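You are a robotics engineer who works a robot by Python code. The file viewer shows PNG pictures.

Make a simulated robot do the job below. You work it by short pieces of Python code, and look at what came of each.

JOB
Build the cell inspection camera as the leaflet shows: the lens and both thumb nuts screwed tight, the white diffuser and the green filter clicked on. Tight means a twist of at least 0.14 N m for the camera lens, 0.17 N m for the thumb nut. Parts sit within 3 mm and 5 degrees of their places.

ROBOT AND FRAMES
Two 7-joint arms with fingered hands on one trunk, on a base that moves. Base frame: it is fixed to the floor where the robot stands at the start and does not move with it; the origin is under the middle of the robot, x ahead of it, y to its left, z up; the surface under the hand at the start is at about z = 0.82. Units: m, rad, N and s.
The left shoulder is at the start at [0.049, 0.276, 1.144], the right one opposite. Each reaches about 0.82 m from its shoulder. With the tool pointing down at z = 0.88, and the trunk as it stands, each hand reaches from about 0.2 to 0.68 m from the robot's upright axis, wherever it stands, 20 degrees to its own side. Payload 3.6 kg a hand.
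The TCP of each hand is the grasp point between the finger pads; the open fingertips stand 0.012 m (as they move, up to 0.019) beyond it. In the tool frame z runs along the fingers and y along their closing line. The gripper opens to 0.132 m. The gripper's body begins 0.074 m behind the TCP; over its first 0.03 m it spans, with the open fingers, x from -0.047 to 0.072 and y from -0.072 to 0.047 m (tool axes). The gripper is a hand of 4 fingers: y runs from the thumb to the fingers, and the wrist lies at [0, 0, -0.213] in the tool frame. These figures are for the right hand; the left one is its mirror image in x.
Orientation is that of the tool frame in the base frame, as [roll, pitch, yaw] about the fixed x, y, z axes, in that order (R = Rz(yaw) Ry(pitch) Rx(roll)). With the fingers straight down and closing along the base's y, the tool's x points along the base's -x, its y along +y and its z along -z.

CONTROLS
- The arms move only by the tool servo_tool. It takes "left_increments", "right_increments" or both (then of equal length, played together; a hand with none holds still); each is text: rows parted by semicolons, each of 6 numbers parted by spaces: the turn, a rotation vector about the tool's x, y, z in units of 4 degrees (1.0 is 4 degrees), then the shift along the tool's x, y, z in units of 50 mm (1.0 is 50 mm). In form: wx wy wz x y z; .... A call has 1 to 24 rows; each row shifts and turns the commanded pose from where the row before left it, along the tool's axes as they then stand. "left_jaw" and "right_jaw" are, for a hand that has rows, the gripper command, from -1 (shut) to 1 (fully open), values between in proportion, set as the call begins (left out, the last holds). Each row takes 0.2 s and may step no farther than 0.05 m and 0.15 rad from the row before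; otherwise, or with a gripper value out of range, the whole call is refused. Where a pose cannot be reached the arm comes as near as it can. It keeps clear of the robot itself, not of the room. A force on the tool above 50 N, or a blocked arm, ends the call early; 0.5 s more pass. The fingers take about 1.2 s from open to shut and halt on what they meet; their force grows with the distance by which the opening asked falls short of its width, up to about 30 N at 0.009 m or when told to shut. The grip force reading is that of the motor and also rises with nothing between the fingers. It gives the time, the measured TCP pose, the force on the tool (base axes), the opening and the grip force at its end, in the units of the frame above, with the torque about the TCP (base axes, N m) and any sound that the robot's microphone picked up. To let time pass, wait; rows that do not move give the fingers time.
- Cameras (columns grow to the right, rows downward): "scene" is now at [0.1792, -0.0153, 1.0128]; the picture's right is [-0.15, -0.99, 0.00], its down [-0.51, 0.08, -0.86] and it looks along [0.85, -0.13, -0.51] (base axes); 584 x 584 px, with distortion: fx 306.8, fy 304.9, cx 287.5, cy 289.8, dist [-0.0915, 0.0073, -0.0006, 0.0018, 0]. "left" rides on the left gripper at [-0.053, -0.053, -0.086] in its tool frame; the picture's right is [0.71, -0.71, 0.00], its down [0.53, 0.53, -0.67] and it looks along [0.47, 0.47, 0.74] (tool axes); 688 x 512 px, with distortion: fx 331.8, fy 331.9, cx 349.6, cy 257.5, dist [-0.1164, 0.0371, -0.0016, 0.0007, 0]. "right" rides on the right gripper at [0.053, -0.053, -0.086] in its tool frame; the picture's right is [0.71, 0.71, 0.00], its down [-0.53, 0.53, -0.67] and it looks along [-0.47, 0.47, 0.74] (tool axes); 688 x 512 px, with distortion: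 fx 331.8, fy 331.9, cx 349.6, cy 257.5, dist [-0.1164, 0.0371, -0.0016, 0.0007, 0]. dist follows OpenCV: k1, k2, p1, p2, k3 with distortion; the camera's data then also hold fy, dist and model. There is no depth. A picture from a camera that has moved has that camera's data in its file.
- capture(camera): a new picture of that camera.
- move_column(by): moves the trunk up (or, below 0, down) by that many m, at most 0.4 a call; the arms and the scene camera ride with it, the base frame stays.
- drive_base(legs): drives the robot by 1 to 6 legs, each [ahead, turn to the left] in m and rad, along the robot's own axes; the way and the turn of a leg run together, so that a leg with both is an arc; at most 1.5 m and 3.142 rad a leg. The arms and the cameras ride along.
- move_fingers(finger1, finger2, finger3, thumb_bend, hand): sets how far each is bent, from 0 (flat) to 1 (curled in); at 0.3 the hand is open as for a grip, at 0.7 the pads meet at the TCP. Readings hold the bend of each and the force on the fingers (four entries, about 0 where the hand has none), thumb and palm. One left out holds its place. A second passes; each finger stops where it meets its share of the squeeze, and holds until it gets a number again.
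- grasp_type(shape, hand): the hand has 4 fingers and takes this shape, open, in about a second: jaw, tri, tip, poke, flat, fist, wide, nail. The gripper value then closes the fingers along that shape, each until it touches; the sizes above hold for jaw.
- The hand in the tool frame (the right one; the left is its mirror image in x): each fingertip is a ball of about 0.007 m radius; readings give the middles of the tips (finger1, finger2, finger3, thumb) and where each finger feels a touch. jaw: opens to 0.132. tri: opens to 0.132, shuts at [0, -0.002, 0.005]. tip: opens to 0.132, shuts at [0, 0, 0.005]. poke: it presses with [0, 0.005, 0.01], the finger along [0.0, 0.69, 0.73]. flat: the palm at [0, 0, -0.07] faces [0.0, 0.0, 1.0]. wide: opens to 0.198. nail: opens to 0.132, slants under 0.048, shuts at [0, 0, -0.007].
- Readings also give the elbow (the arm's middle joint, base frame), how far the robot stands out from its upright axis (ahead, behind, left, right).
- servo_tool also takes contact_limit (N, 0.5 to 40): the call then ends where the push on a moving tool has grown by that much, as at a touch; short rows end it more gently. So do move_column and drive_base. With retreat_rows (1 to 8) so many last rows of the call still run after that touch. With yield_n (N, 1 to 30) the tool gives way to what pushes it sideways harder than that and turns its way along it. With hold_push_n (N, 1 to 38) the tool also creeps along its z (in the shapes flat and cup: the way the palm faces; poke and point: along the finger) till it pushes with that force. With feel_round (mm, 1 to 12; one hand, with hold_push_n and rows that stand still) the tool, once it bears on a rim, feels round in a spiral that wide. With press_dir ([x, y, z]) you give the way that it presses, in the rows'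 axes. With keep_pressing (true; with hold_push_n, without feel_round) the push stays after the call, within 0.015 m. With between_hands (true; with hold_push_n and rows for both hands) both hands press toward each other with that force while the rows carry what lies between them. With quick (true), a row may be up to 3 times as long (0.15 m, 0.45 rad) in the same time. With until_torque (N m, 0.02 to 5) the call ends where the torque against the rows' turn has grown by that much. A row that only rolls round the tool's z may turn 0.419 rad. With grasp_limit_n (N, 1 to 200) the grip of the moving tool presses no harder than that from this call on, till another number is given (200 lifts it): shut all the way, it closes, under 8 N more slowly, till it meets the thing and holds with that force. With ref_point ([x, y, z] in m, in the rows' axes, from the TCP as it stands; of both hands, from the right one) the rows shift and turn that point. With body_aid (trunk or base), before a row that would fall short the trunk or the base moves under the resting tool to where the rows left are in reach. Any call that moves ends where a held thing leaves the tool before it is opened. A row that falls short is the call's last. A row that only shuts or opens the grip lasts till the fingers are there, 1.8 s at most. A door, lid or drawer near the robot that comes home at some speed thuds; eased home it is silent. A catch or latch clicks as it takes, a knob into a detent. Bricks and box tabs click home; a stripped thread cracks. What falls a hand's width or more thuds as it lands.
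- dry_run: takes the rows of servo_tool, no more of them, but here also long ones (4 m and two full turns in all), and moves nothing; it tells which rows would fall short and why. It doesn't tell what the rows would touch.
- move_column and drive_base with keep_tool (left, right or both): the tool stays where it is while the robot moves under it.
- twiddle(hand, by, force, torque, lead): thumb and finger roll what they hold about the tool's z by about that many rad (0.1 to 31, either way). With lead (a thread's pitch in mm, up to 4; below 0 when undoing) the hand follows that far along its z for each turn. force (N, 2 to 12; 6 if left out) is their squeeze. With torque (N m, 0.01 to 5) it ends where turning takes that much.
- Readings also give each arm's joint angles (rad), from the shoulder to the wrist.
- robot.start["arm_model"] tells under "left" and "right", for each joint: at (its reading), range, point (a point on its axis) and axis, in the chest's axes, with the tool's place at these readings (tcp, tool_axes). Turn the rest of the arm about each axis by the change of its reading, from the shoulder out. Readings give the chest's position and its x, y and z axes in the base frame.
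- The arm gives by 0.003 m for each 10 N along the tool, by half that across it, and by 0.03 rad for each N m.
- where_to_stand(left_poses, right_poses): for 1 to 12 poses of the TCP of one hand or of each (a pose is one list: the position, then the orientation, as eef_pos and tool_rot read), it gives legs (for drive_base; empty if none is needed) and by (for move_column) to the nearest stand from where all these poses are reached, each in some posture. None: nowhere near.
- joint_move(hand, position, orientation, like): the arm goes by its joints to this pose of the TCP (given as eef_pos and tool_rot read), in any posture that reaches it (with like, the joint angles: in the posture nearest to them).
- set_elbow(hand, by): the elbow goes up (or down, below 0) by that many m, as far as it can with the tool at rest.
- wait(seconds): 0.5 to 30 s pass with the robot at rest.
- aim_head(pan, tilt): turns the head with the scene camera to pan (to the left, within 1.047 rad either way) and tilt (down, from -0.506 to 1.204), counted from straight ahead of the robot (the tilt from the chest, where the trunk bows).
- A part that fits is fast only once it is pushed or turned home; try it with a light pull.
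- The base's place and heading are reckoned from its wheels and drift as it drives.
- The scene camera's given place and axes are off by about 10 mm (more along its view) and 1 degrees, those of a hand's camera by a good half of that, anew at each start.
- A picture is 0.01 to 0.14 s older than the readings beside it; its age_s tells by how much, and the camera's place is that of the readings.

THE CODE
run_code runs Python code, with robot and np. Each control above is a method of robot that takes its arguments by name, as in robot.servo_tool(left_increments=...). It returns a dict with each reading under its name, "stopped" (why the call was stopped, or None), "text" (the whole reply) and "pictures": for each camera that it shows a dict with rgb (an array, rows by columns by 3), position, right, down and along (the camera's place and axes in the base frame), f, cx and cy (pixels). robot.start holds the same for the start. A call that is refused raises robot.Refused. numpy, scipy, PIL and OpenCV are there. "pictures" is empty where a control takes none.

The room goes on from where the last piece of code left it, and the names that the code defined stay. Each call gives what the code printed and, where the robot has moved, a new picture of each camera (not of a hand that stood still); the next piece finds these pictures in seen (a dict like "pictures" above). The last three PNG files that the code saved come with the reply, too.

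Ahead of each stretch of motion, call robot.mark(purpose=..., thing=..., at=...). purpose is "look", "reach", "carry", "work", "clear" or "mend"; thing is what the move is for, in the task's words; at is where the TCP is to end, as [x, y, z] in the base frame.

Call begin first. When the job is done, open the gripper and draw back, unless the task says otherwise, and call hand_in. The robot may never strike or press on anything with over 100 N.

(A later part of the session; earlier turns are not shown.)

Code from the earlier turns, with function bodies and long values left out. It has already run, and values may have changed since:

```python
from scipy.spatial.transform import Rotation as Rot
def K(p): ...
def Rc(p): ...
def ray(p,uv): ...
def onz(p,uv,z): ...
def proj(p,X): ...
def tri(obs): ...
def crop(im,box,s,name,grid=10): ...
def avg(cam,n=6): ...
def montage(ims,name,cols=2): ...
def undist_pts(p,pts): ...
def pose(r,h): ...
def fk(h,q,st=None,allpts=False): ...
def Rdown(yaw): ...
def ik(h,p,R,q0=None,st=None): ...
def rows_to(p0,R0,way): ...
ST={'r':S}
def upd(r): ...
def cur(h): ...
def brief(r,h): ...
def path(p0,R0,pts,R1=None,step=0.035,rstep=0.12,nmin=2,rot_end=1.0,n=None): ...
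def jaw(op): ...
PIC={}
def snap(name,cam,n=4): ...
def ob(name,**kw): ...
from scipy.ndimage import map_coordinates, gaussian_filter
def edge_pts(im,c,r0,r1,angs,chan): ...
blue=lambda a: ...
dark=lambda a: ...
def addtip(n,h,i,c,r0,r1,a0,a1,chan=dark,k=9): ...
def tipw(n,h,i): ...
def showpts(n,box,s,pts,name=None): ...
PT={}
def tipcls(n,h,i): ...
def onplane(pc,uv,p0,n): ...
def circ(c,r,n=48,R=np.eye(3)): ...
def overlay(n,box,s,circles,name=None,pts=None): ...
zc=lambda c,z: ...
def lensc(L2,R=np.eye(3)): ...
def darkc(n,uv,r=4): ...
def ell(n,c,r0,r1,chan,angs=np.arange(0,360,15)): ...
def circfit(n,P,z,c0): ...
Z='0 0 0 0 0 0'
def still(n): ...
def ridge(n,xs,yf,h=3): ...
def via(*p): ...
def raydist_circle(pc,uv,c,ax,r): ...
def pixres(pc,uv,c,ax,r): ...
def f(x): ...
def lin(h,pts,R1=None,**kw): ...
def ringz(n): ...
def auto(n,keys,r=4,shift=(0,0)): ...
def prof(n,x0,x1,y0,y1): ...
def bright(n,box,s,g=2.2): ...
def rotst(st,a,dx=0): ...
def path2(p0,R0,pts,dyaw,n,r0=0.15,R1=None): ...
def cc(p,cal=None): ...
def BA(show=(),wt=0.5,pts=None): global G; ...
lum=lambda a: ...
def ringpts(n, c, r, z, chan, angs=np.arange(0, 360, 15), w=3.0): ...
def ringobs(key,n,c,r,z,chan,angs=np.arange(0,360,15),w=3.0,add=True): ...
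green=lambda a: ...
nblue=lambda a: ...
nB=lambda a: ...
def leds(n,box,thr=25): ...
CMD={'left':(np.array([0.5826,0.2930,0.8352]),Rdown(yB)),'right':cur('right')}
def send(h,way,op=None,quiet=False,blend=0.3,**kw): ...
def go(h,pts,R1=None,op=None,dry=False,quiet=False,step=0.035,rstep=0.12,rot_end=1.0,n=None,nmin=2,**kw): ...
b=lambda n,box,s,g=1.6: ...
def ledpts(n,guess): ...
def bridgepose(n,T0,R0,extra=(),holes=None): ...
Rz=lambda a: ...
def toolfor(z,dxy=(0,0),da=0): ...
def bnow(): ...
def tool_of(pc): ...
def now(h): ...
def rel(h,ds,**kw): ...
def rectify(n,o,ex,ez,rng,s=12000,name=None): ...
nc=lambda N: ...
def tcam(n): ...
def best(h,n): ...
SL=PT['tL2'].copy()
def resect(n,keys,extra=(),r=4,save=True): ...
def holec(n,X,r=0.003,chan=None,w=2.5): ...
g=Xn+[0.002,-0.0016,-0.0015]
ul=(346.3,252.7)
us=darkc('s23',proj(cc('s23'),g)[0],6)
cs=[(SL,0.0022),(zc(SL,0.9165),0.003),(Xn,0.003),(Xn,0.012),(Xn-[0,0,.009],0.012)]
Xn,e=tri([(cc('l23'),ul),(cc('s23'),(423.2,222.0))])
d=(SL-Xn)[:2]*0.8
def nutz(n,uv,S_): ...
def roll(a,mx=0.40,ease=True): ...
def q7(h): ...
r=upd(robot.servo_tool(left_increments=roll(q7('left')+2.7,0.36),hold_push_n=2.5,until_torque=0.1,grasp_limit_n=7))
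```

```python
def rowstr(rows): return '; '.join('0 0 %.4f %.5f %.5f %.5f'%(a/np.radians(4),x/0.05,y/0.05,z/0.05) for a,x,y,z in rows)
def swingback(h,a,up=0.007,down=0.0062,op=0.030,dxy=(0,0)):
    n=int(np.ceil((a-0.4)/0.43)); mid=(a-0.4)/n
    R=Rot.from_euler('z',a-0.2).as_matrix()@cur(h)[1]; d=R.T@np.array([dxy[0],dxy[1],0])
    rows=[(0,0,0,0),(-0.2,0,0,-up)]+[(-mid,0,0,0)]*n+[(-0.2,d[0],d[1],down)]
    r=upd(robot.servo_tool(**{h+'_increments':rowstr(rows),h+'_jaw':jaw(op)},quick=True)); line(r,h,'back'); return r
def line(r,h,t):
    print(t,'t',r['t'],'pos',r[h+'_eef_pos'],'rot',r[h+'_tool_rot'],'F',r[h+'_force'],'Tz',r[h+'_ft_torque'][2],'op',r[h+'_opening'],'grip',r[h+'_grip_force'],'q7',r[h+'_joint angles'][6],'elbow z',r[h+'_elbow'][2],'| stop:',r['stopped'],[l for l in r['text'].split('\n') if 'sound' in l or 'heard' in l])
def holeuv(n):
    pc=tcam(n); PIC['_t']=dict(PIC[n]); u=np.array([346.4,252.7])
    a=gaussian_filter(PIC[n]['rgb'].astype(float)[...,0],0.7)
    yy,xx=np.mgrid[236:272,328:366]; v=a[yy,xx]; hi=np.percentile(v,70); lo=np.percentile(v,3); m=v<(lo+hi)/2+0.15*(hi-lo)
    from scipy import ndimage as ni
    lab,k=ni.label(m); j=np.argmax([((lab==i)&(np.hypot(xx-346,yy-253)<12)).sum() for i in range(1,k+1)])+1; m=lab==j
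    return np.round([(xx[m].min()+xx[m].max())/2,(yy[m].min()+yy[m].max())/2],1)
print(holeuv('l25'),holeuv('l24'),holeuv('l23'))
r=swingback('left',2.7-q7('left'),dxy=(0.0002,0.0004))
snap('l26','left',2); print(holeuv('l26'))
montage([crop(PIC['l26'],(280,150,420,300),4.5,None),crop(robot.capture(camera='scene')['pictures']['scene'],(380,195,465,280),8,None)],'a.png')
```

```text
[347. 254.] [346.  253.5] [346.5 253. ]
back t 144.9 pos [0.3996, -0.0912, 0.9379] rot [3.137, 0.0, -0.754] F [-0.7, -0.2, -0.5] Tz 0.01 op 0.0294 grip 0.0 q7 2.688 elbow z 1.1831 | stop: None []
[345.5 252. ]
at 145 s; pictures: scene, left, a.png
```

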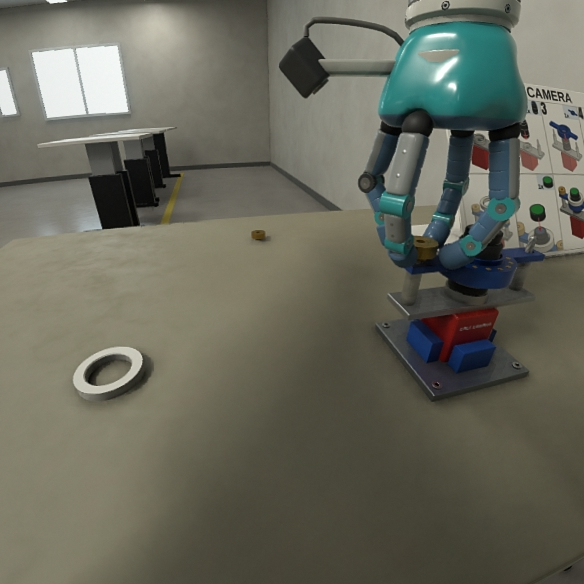

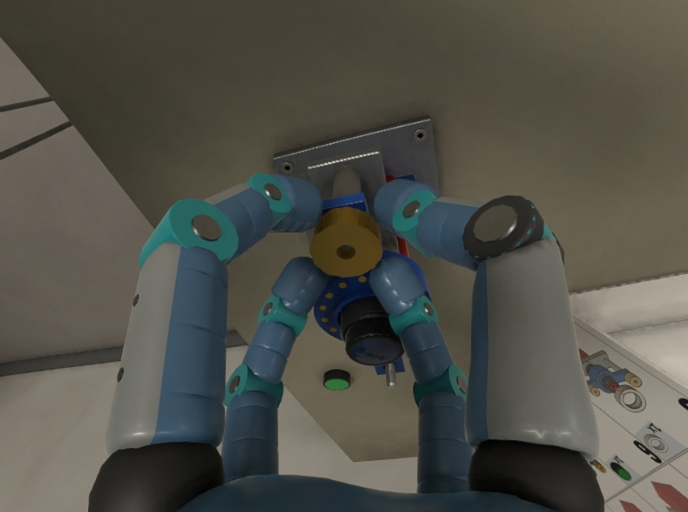

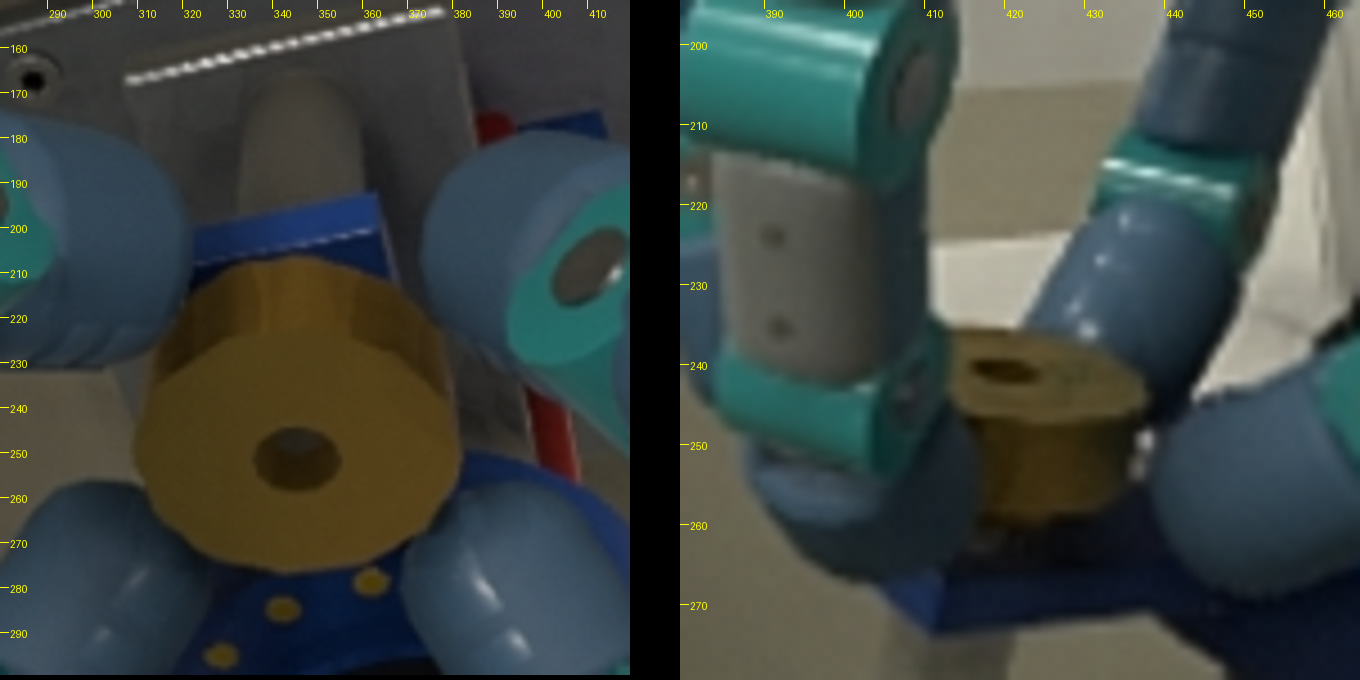

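```python
def turn(h,grip=5.5,tq=0.1,push=2.0):
    r=upd(robot.servo_tool(**{h+'_increments':Z+'; '+roll(q7(h)+2.7,0.36),h+'_jaw':-1},hold_push_n=push,until_torque=tq,grasp_limit_n=grip)); line(r,h,'turn'); return r
def strokes(h,k,tag):
    for i in range(k):
        r=turn(h); snap(tag,h,1); uv=holeuv(tag); print('   hole',uv)
        if r['stopped'] or abs(r[h+'_ft_torque'][2])>0.085 or np.linalg.norm(r[h+'_force'])>8: return r
        if i==k-1: return r
        r=swingback(h,2.7-q7(h),down=0.0066+np.clip((253.5-uv[1])/1850,-0.001,0.001)); snap(tag,h,1); uv=holeuv(tag); print('   hole',uv)
        if r['stopped'] or abs(uv[0]-346.4)>4 or abs(uv[1]-252.5)>4: return r
    return r
r=strokes('left',3,'l27')
snap('l27','left');snap('s27','scene'); resect('s27',['sNL','sNR','nutB'],r=3)
montage([crop(PIC['l27'],(280,150,420,300),4.5,None),crop(PIC['s27'],(380,205,465,290),8,None)],'a.png')
```

```text
turn t 149.4 pos [0.3996, -0.0911, 0.9358] rot [3.141, 0.002, 0.136] F [0.3, 1.3, 0.4] Tz 0.0 op 0.0204 grip 4.1 q7 -2.695 elbow z 1.1518 | stop: None []
   hole [347. 253.]
back t 153.5 pos [0.3998, -0.0908, 0.9356] rot [3.139, 0.001, -0.752] F [0.3, -0.3, 0.8] Tz 0.0 op 0.0291 grip 0.0 q7 2.697 elbow z 1.1805 | stop: None []
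   hole [344.5 255. ]
turn t 158.5 pos [0.3995, -0.0904, 0.9335] rot [3.141, 0.002, 0.132] F [-2.0, 1.2, 1.6] Tz 0.04 op 0.0199 grip 5.2 q7 -2.698 elbow z 1.1512 | stop: None []
   hole [345.5 257.5]
back t 162.5 pos [0.4005, -0.0914, 0.9347] rot [-3.14, 0.0, -0.749] F [-0.2, -0.3, 1.0] Tz -0.03 op 0.0299 grip 0.1 q7 2.702 elbow z 1.1738 | stop: None []
   hole [345.5 254. ]
turn t 167.7 pos [0.3995, -0.0901, 0.9327] rot [-3.14, 0.002, 0.132] F [-0.5, 0.8, 1.6] Tz 0.01 op 0.0217 grip 5.2 q7 -2.7 elbow z 1.1503 | stop: None []
   hole [347.5 256.5]
s27 corr [0.2 0.3 0.2 0.1 0.2 0.2] res [[0.0, 0.2], [-0.1, -0.2], [0.2, -0.1]]
at 168 s; pictures: scene, left, a.png
```

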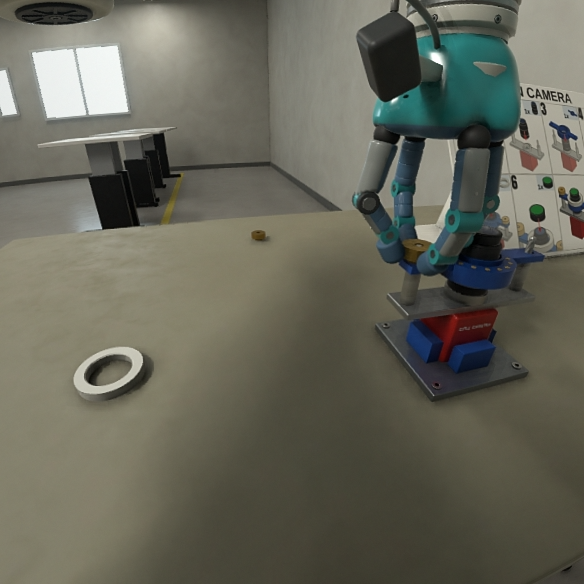

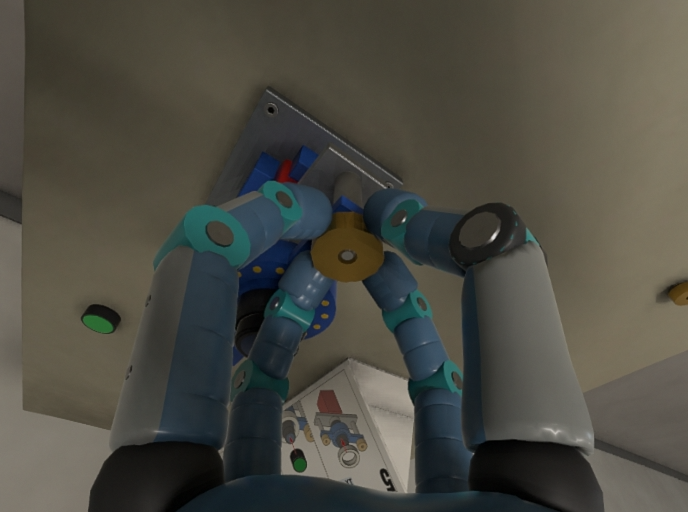

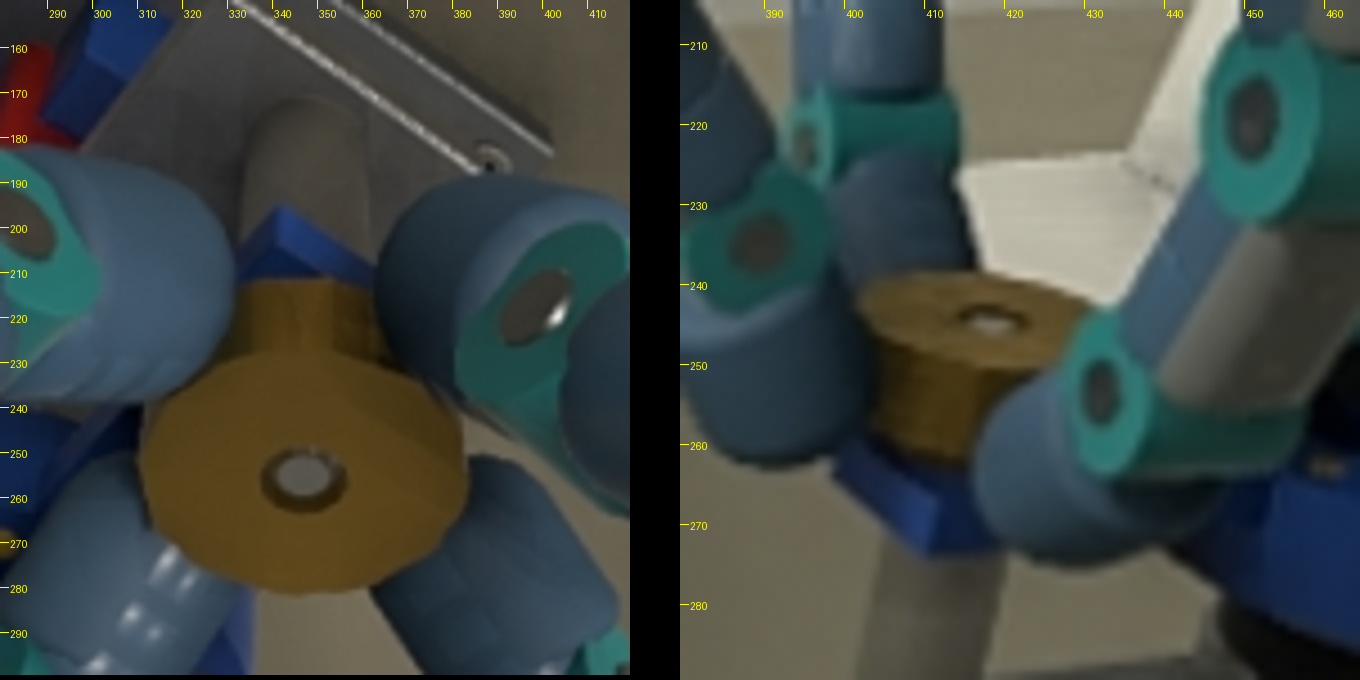

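```python
print('nut top',nutz('s27',(418.5,244.3),SL))
def turn(h,grip=5.5,tq=0.1,push=None,mx=0.36):
    kw={'hold_push_n':push} if push else {}
    r=upd(robot.servo_tool(**{h+'_increments':Z+'; '+roll(q7(h)+2.7,mx),h+'_jaw':-1},until_torque=tq,grasp_limit_n=grip,**kw)); line(r,h,'turn'); return r
def nutuv(n):
    a=gaussian_filter(PIC[n]['rgb'].astype(float),0.6); y=a[...,0]-a[...,2]
    col=y[255:300,342:351].mean(1); k=np.argmin(np.gradient(col)[12:])+12   # far edge of the nut's top
    return 255+k
print('far edge',nutuv('l23'),nutuv('l26'),nutuv('l27'))
r=swingback('left',2.7-q7('left'),down=0.005); snap('l28','left',1); print(nutuv('l28'))
r=turn('left',mx=0.3); snap('l28','left',1); print(nutuv('l28'))
snap('l28','left');snap('s28','scene'); resect('s28',['sNL','sNR','nutB'],r=3)
montage([crop(PIC['l28'],(280,150,420,300),4.5,None),crop(PIC['s28'],(380,205,465,290),8,None)],'a.png')
```

```text
nut top 0.9314505514542076
far edge 278 277 281
back t 171.8 pos [0.3994, -0.0912, 0.9348] rot [-3.141, -0.001, -0.753] F [-0.2, 0.7, -0.1] Tz 0.01 op 0.0287 grip 0.1 q7 2.698 elbow z 1.171 | stop: None []
277
turn t 176.8 pos [0.4001, -0.091, 0.934] rot [3.142, 0.006, 0.145] F [-0.4, 0.9, 0.3] Tz 0.11 op 0.0182 grip 5.9 q7 -2.69 elbow z 1.1532 | stop: stopped in row 20 (left hand): the torque grew by the amount asked; the commanded pose is now the measured one []
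277
s28 corr [-0.  -0.1 -0.2  0.3  0.2  0.1] res [[0.2, 0.2], [-0.2, -0.2], [0.0, -0.0]]
at 177 s; pictures: scene, left, a.png
```

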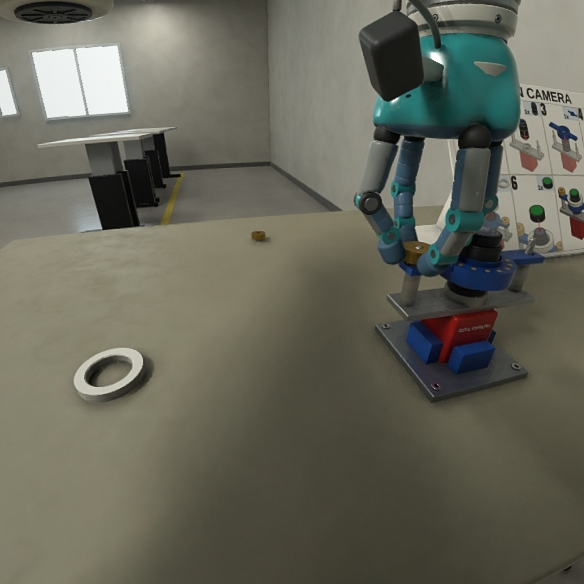

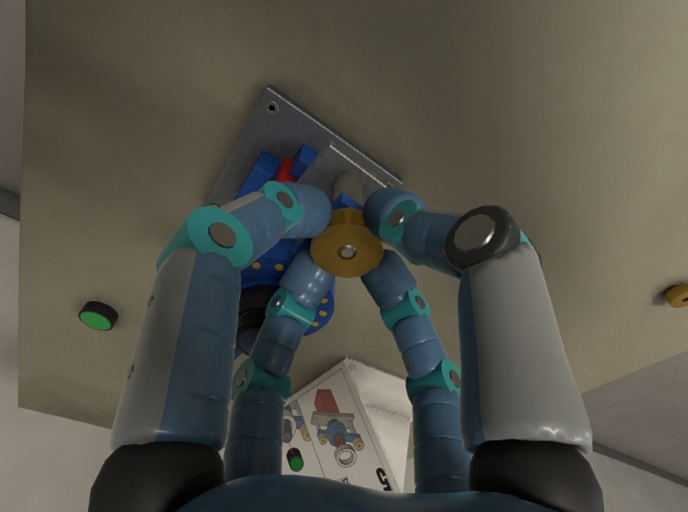

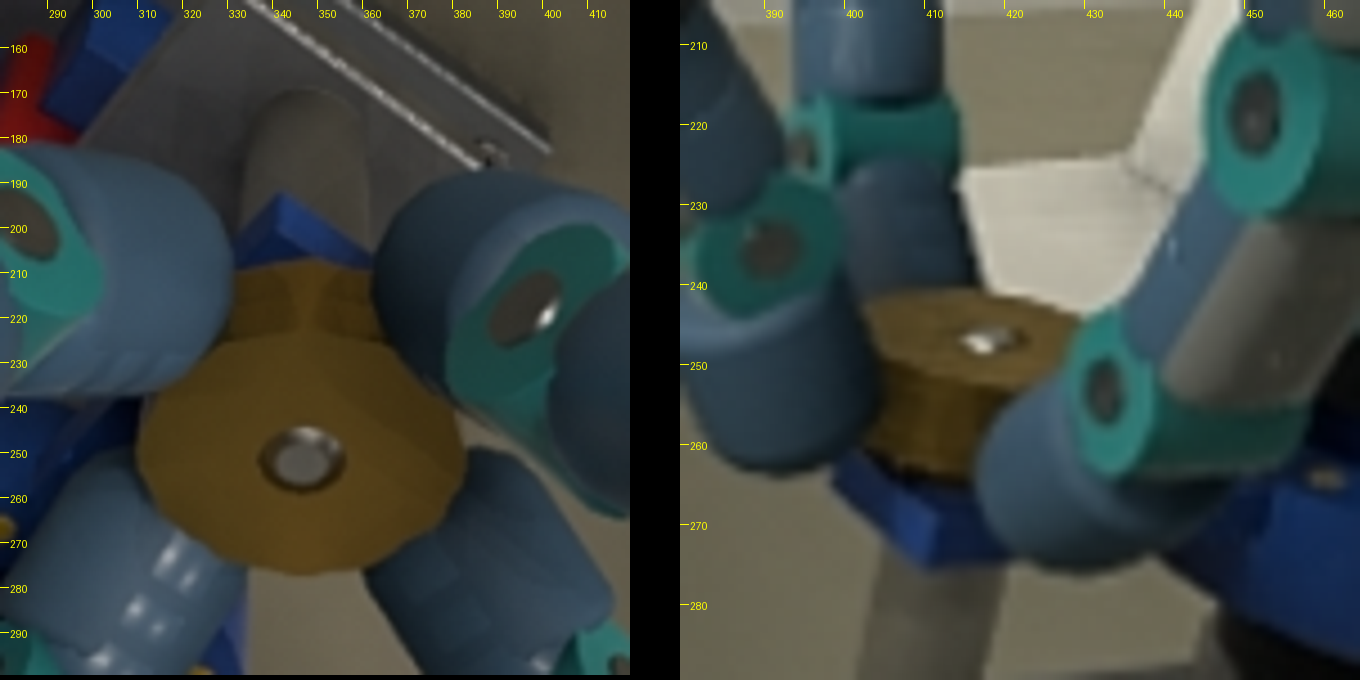

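```python
r=upd(robot.servo_tool(left_increments=still(2)+'; '+'; '.join(['0 0 %.3f 0 0 0'%(0.02/np.radians(4))]*12),left_jaw=-1,grasp_limit_n=16,until_torque=0.12)); line(r,'left','tight'); brief(r,'left')
```

```text
tight t 181.5 pos [0.4003, -0.0913, 0.9338] rot [-3.141, 0.001, -0.086] F [-0.4, 0.8, -0.6] Tz 0.15 op 0.0182 grip 16.0 q7 -2.918 elbow z 1.1521 | stop: None []
t 181.5 stopped: None
   eef_pos [0.4003, -0.0913, 0.9338]
   tool_rot [-3.141, 0.001, -0.086]
   force [-0.4, 0.8, -0.6]
   ft_torque [0.03, 0.02, 0.15]
   opening 0.0182
   grip_force 16.0
   finger forces [15.1, 15.0, 14.5, 0.1, 16.5, 0.0]
   fingertips [[-0.017, 0.0001, 0.0049], [0.0001, 0.016, 0.0047], [0.0144, -0.0003, 0.0054], [-0.0006, -0.0153, 0.0059]]
   joint angles [1.555, 0.557, -1.274, 1.756, -1.546, 1.56, -2.918]
  >> left joints allow a turn about the tool's z of: [0.0, -5.934]
   base [0.0057, 0.0161, -0.376] chest [0.0159, 0.0158, 1.1243]
at 182 s; pictures: scene, left
```

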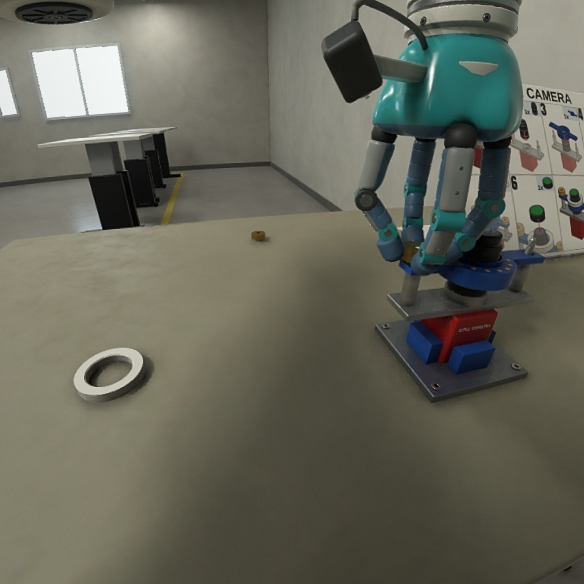

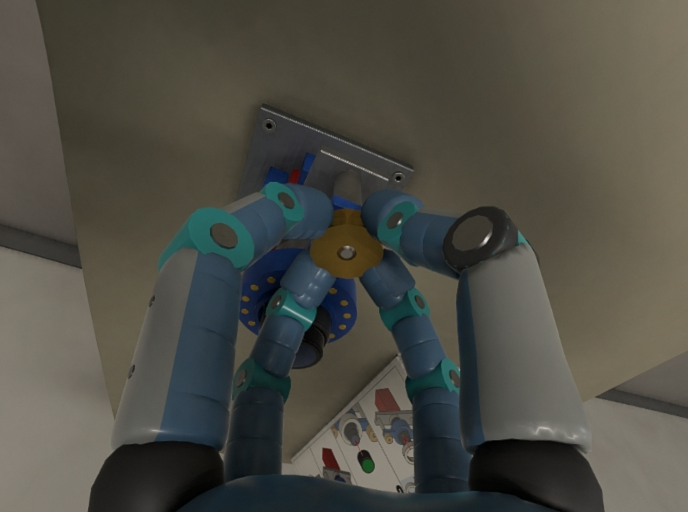

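```python
r=swingback('left',np.pi/2,down=0.007)
def tighten(h,tq,total=0.9,st=0.04,grip=16):
    n=int(total/st); r=upd(robot.servo_tool(**{h+'_increments':Z+'; '+'; '.join(['0 0 %.3f 0 0 0'%(st/np.radians(4))]*n),h+'_jaw':-1},grasp_limit_n=grip,until_torque=tq)); line(r,h,'tight'); return r
r=tighten('left',0.23)
r=upd(robot.wait(seconds=0.5)); line(r,'left','hold'); print(r['left_ft_torque'])
snap('l29','left');snap('s29','scene')
montage([crop(PIC['l29'],(280,150,420,300),4.5,None),crop(PIC['s29'],(380,205,465,290),8,None)],'a.png')
```

```text
back t 183.8 pos [0.3993, -0.0914, 0.9349] rot [-3.14, 0.0, 1.474] F [0.3, -0.5, -0.8] Tz 0.01 op 0.0299 grip 0.1 q7 -1.36 elbow z 1.1583 | stop: None []
tight t 187.2 pos [0.4001, -0.0916, 0.9352] rot [-3.137, 0.001, 1.229] F [-0.7, 2.4, 0.4] Tz 0.17 op 0.0196 grip 16.2 q7 -1.604 elbow z 1.1546 | stop: stopped in row 8 (left hand): the torque grew by the amount asked; the commanded pose is now the measured one []
hold t 187.7 pos [0.4001, -0.0916, 0.9352] rot [-3.137, 0.001, 1.229] F [0.3, 1.1, 0.9] Tz 0.18 op 0.0196 grip 15.9 q7 -1.606 elbow z 1.1546 | stop: None []
[0.02, -0.01, 0.18]
at 188 s; pictures: scene, left, a.png
```

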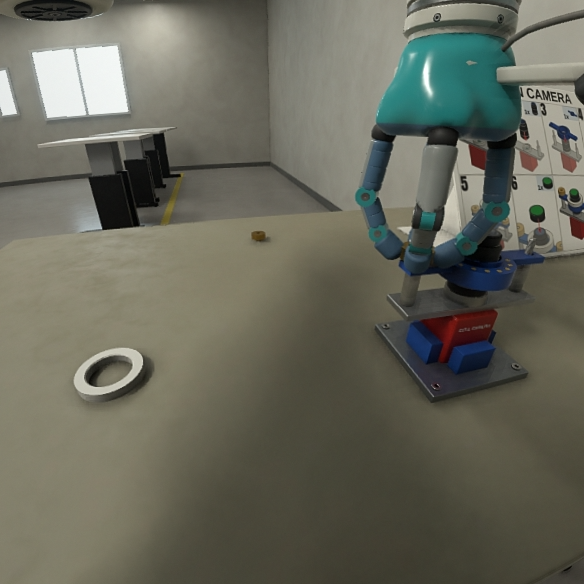

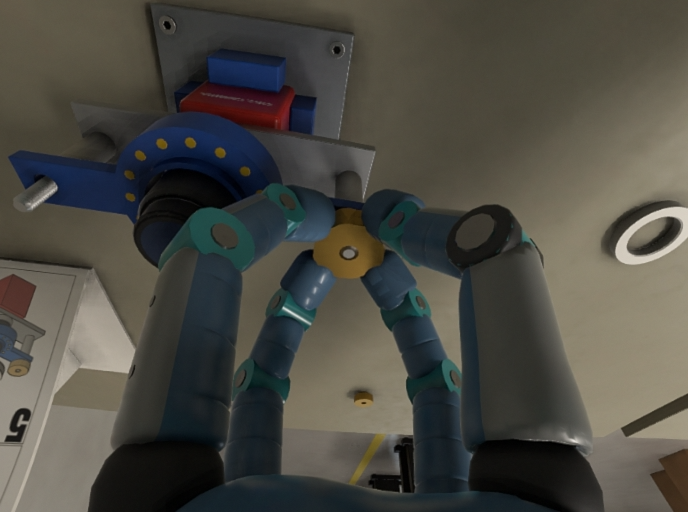

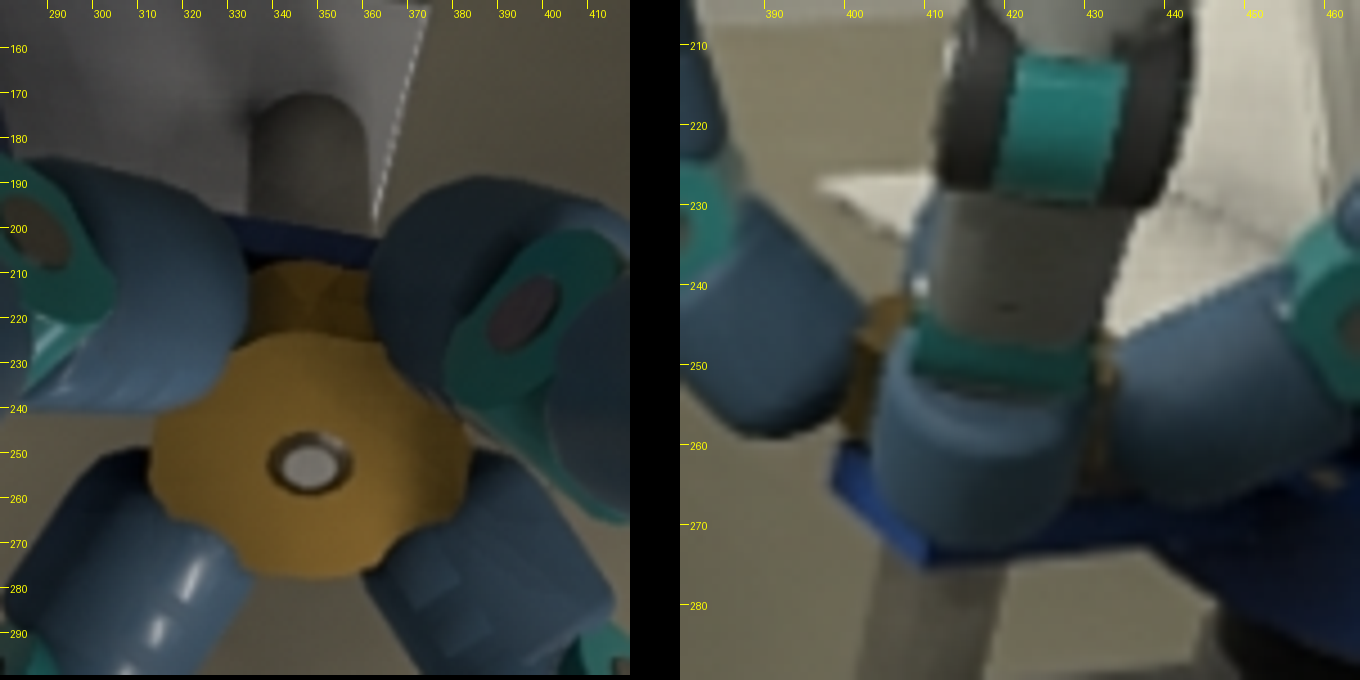

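```python
r=upd(robot.servo_tool(left_increments='; '.join(['0 0 %.3f 0 0 0'%(0.025/np.radians(4))]*2)+'; '+still(4))); line(r,'left','hold'); print(r['text'])
```

```text
hold t 189.0 pos [0.4001, -0.0915, 0.9355] rot [-3.138, 0.001, 1.178] F [0.2, 0.6, -0.6] Tz 0.25 op 0.0196 grip 16.7 q7 -1.655 elbow z 1.1546 | stop: None []
t: 189.0
left_eef_pos: [0.4001, -0.0915, 0.9355]
left_tool_rot: [-3.138, 0.001, 1.178]
left_force: [0.2, 0.6, -0.6]
left_mean force: [0.35, 0.11, 0.36]
left_ft_torque: [0.0, 0.03, 0.25]
left_opening: 0.0196
left_grip_force: 16.7
left_shape: jaw
left_bend: [0.65, 0.65, 0.65, 0.64]
left_finger forces: [15.0, 15.3, 15.3, 0.1, 15.9, 0.0]
left_fingertips: [[-0.0163, 0.0002, 0.0051], [0.0004, 0.0163, 0.0055], [0.0157, -0.0002, 0.0046], [0.0002, -0.016, 0.0046]]
left_touch: [[-0.0119, 0.0, 0.0043], [0.0004, 0.0122, 0.0044], [0.0118, 0.0001, 0.0057], [0.0, -0.0124, 0.0055]]
left_joint angles: [1.564, 0.56, -1.283, 1.758, -1.538, 1.553, -1.655]
left_elbow: [0.4571, 0.1931, 1.1546]
right_eef_pos: [0.3711, -0.4193, 1.0414]
right_tool_rot: [3.14, 0.002, -2.935]
right_force: [-0.3, 0.1, 0.9]
right_mean force: [0.31, -0.01, 0.17]
right_ft_torque: [0.0, 0.02, -0.01]
right_opening: 0.0496
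right_grip_force: 0.1
right_shape: tip
right_bend: [0.08, 0.55, 0.06, 0.55]
right_finger forces: [0.0, 0.1, 0.1, 0.0, 0.0, 0.0]
right_fingertips: [[0.0934, -0.0002, -0.007], [0.0008, 0.0319, 0.0048], [-0.0952, 0.0007, -0.0072], [0.0001, -0.0322, 0.0049]]
right_joint angles: [1.496, 1.073, -1.052, 1.588, 1.705, -1.787, -1.292]
right_elbow: [0.1088, -0.5216, 1.1917]
left joints allow a turn about the tool's z of: [1.222, -4.712]
trunk travel left (down, up): [-0.402, 0.274]
robot x, y, heading: [0.0057, 0.0161, -0.376]
stands out: [0.59, 0.255, 0.377, 0.538]
chest position: [0.016, 0.0158, 1.1243]
chest axes: [[0.9304, -0.3646, -0.0385], [0.3649, 0.9311, -0.0001], [0.0359, -0.014, 0.9993]]
head pan, tilt: [0.421, 0.518]
at 189 s; pictures: scene
```

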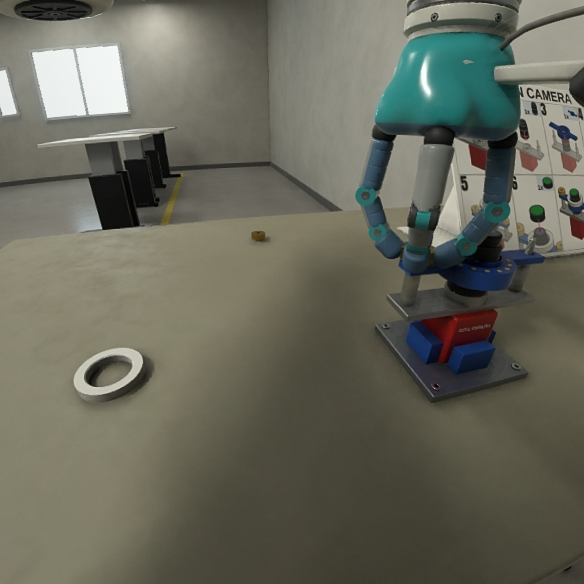

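```python
CMD['left']=(np.array([0.3997,-0.0912,0.9345]),Rdown(1.178-np.pi))
N=PT['nutB']
robot.mark(purpose='clear',thing='thumb nut',at=[0.3997,-0.0912,0.975])
p0,R0=CMD['left']
way=[(p0,R0)]+path2(p0,R0,[[p0[0],p0[1],1.0],[0.56,-0.0,0.985],[N[0],N[1],0.95],[N[0],N[1],0.866]],1.96,23,0.12)
print(np.array([w[0] for w in way[:7]])); print(robot.dry_run(left_increments=rows_to(p0,R0,way))['text'])
robot.mark(purpose='reach',thing='thumb nut',at=[N[0],N[1],0.8345])
r=send('left',way,op=0.037,blend=0.1)
snap('l30','left');snap('s30','scene')
montage([overlay('l30',(280,130,420,270),4.5,nc(N)),overlay('s30',(215,180,300,260),7.4,nc(N)),crop(PIC['s30'],(385,220,545,320),4,None)],'a.png')
```

```text
[[ 0.3997 -0.0912  0.9345]
 [ 0.3997 -0.0912  0.9441]
 [ 0.3998 -0.0912  0.9565]
 [ 0.4015 -0.0902  0.9713]
 [ 0.4101 -0.0853  0.985 ]
 [ 0.4259 -0.0763  0.9915]
 [ 0.4441 -0.0659  0.9937]]
every row is in reach
left fingertips at the last pose, as now bent (base frame): [[0.72, 0.076, 0.86], [0.704, 0.093, 0.86], [0.688, 0.077, 0.86], [0.704, 0.061, 0.86]]
t 195.1 stopped: None
   eef_pos [0.7048, 0.0766, 0.8647]
   tool_rot [3.139, 0.001, 3.135]
   force [0.2, -0.4, -0.5]
   ft_torque [-0.02, -0.02, -0.01]
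   opening 0.0388
   grip_force 0.0
   finger forces [0.1, 0.0, 0.0, 0.0, 0.1, 0.1]
   fingertips [[-0.0252, -0.0008, 0.0039], [0.0005, 0.0246, 0.0051], [0.0249, 0.0003, 0.0042], [0.0005, -0.0247, 0.0046]]
   joint angles [1.408, 0.654, -1.316, 0.702, -1.546, 1.447, -0.887]
  >> left joints allow a turn about the tool's z of: [2.094, -3.84]
   base [0.0057, 0.0161, -0.376] chest [0.016, 0.0159, 1.1243]
   err mm [ 1.2 -0.3 -1.3] deg [ 0.15 -0.06 -0.17] | stopped: None
at 195 s; pictures: scene, left, a.png
```

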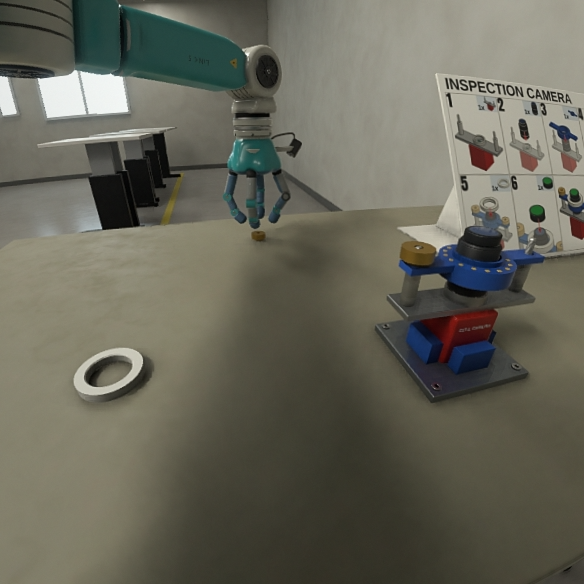

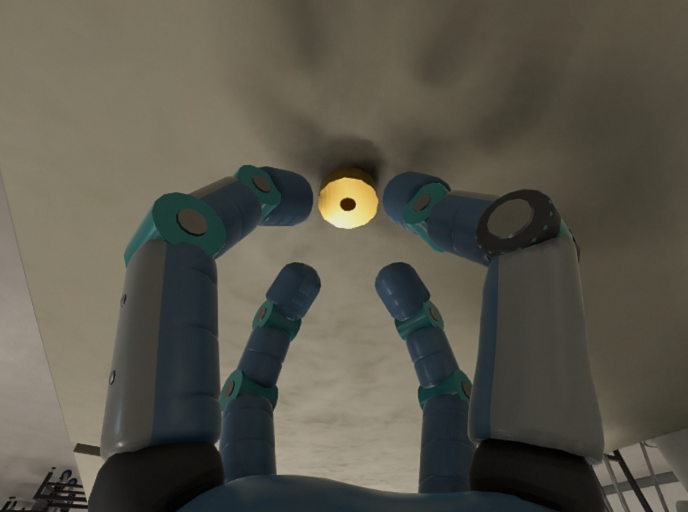

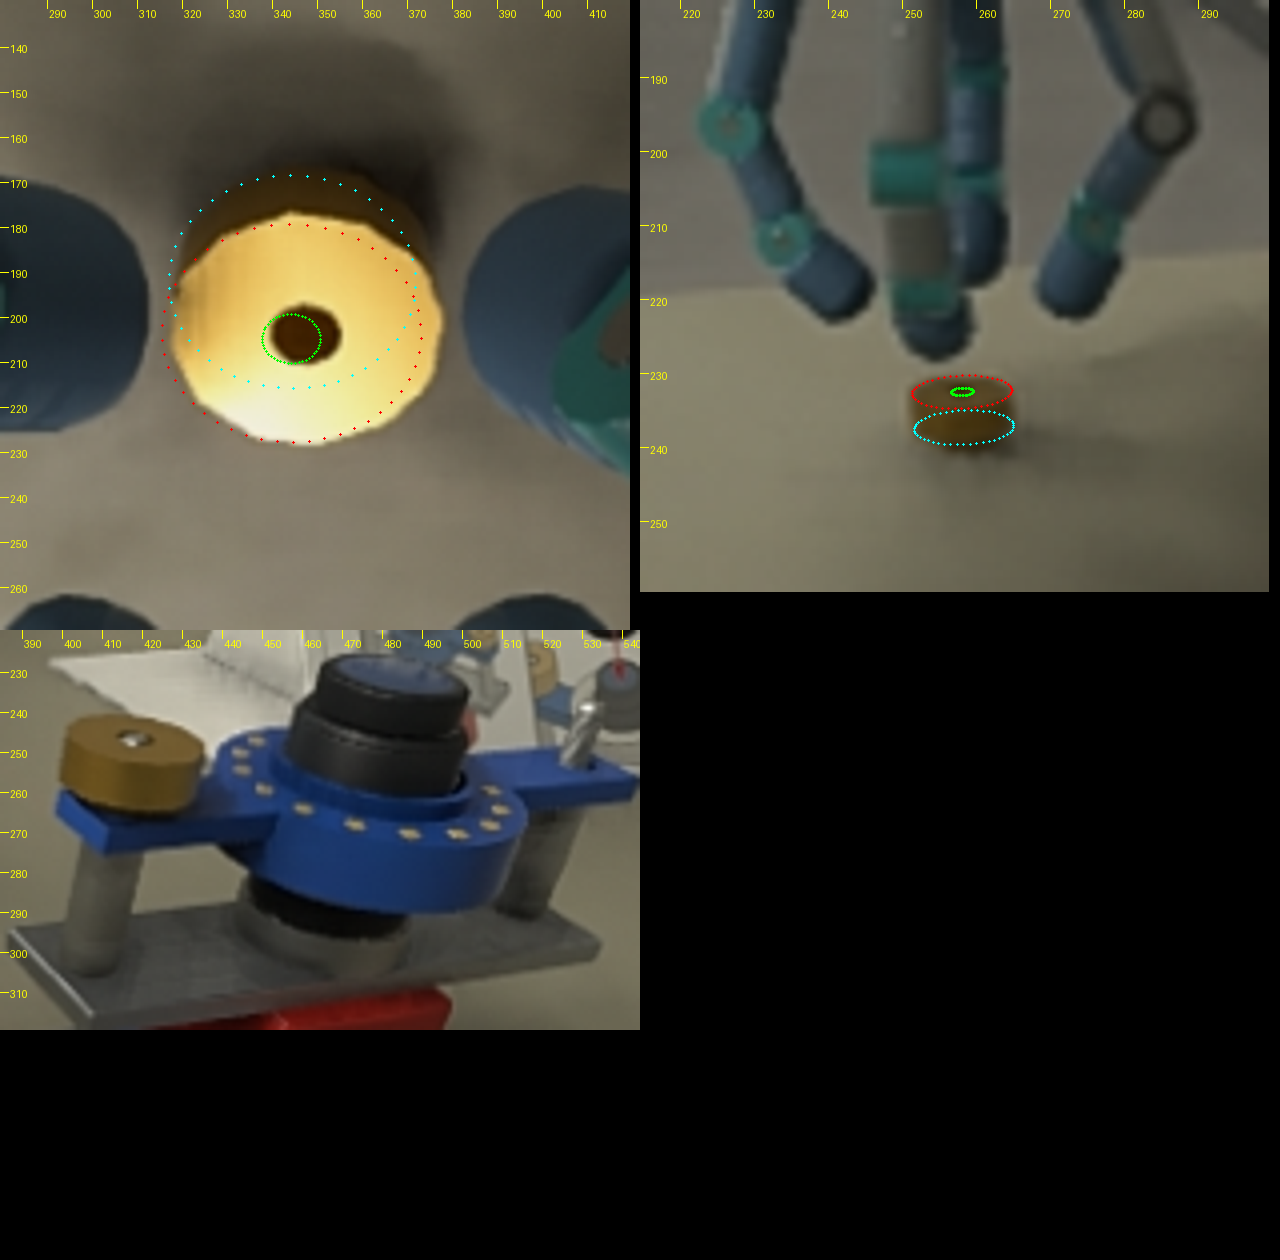

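```python
p=best('left','l30')
X=onz(tcam('l30'),(347.5,203.6),p[2]-0.8316); d=CMD['left'][1]@(X-np.array([-0.0003,0.0003,0])); print(d)
dz=0.8340-p[2]
r=rel('left',[[d[0]*.6,d[1]*.6,dz*.3],[d[0],d[1],dz*.65],[d[0],d[1],dz*.88],[d[0],d[1],dz]],quiet=True,blend=0.1); print(r['left_force'])
r=upd(robot.servo_tool(left_increments=Z,left_jaw=-1,grasp_limit_n=10)); brief(r,'left')
snap('l31','left');snap('s31','scene')
montage([crop(PIC['l31'],(270,180,430,330),4,None),crop(PIC['s31'],(225,200,295,260),8,None)],'a.png')
```

```text
cmd [0.7037 0.0769 0.8659] read [0.7048 0.0766 0.8647] cam [0.7033 0.0751 0.866 ]
[-0.0005  0.0001 -0.0339]
   err mm [ 0.9 -0.8 -0.4] deg [ 0.13 -0.17 -0.27] | stopped: None
[-0.2, -0.4, 0.0]
t 197.5 stopped: None
   eef_pos [0.7043, 0.0763, 0.834]
   tool_rot [3.139, 0.003, 3.133]
   force [1.0, 0.4, -0.2]
   ft_torque [0.0, -0.01, 0.01]
   opening 0.0225
   grip_force 7.3
   finger forces [3.7, 4.3, 3.4, 0.1, 3.7, 0.1]
   fingertips [[-0.0176, 0.0, 0.0057], [-0.0002, 0.0171, 0.0047], [0.0162, -0.0005, 0.0051], [0.0001, -0.0166, 0.0057]]
   joint angles [1.368, 0.62, -1.325, 0.66, -1.557, 1.398, -0.908]
  >> left joints allow a turn about the tool's z of: [2.094, -3.84]
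   base [0.0057, 0.0161, -0.376] chest [0.0161, 0.0157, 1.1243]
at 197 s; pictures: scene, left, a.png
```

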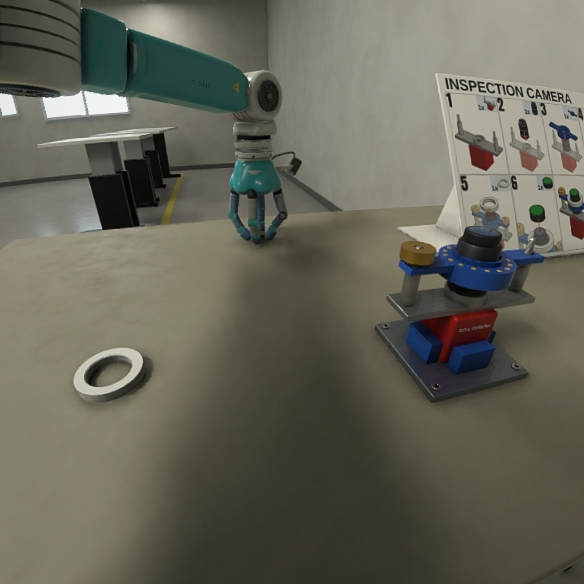

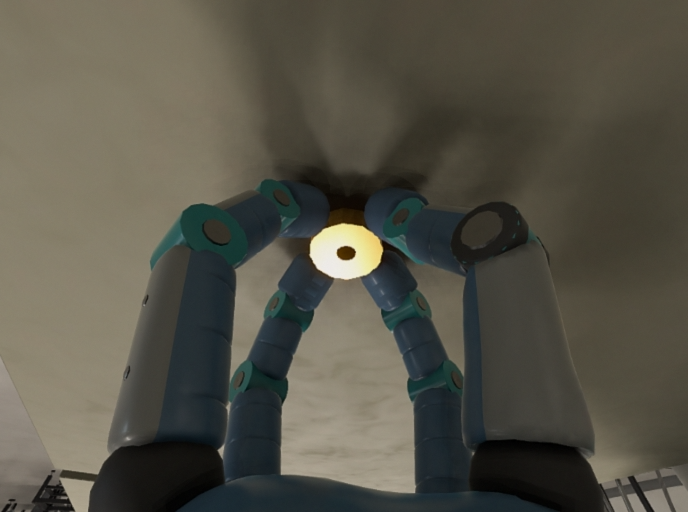

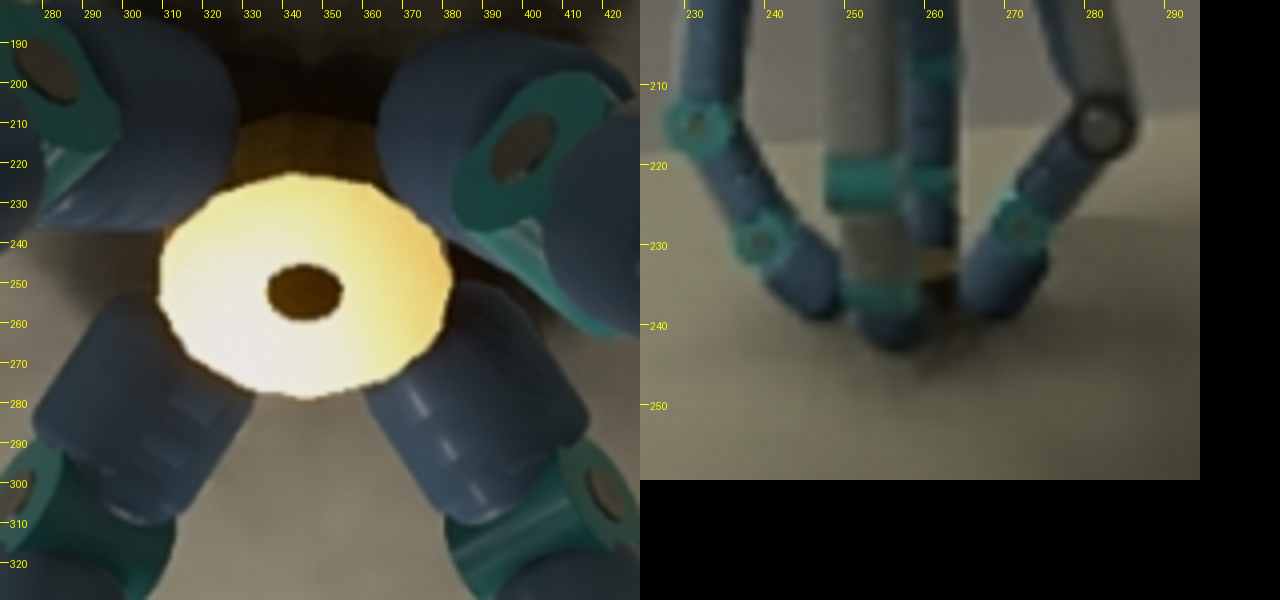

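```python
SR=PT['tR2'].copy(); p=CMD['left'][0]; tg=SR[:2]+[0.0012,-0.0012]
robot.mark(purpose='carry',thing='thumb nut',at=[tg[0],tg[1],0.938])
pts=[[p[0],p[1],0.93],[0.54,-0.08,0.995],[tg[0]+0.004,tg[1],1.0],[tg[0],tg[1],0.951]]
w=path(*CMD['left'],pts,Rdown(1.75),step=0.032,rot_end=0.9); print(np.array([a for a,b in w])[-6:])
go('left',pts,Rdown(1.75),dry=True,step=0.032,rot_end=0.9)
r=go('left',pts,Rdown(1.75),step=0.032,rot_end=0.9,blend=0.1)
snap('l32','left');snap('s32','scene')
resect('s32',['sNL','sNR'],r=3)
cs=[(SR,0.0022),(zc(SR,0.9165),0.003)]
montage([overlay('l32',(280,150,420,300),4.5,cs),overlay('s32',(495,190,580,275),8,cs)],'a.png')
overlay('l32',(0,0,688,512),1.6,[],'b.png',[PT[k] for k in['sNL','sNR','sFL','sFR','pNR2']])
```

```text
[[ 0.467  -0.1594  0.9975]
 [ 0.4517 -0.1759  0.9953]
 [ 0.4384 -0.1898  0.9895]
 [ 0.4308 -0.1969  0.9762]
 [ 0.4288 -0.1977  0.962 ]
 [ 0.4279 -0.1977  0.951 ]]
22 every row is in reach
left fingertips at the last pose, as now bent (base frame): [[0.424, -0.179, 0.945], [0.41, -0.2, 0.945], [0.43, -0.213, 0.945], [0.444, -0.194, 0.945]]
t 202.4 stopped: None
   eef_pos [0.4275, -0.1969, 0.9492]
   tool_rot [3.14, -0.001, -1.396]
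   force [-1.3, 0.1, -0.5]
   ft_torque [-0.02, 0.0, 0.01]
   opening 0.0205
   grip_force 6.5
   finger forces [6.6, 6.5, 5.3, 0.0, 6.7, 0.0]
   fingertips [[-0.0173, -0.0002, 0.0046], [0.0003, 0.0164, 0.0052], [0.0162, -0.0005, 0.0051], [0.0006, -0.0153, 0.0051]]
   joint angles [1.717, 0.248, -1.342, 1.18, -1.463, 1.532, 1.815]
  >> left joints allow a turn about the tool's z of: [4.712, -1.222]
   base [0.0057, 0.0161, -0.376] chest [0.0159, 0.0157, 1.1243]
   err mm [-0.4  0.8 -1.8] deg [-0.07  0.08 -0.25] | stopped: None
s32 corr [-0.  -0.1 -0.2  0.3  0.1  0.1] res [[0.2, 0.1], [-0.2, -0.1]]
at 202 s; pictures: scene, left, a.png, b.png
```

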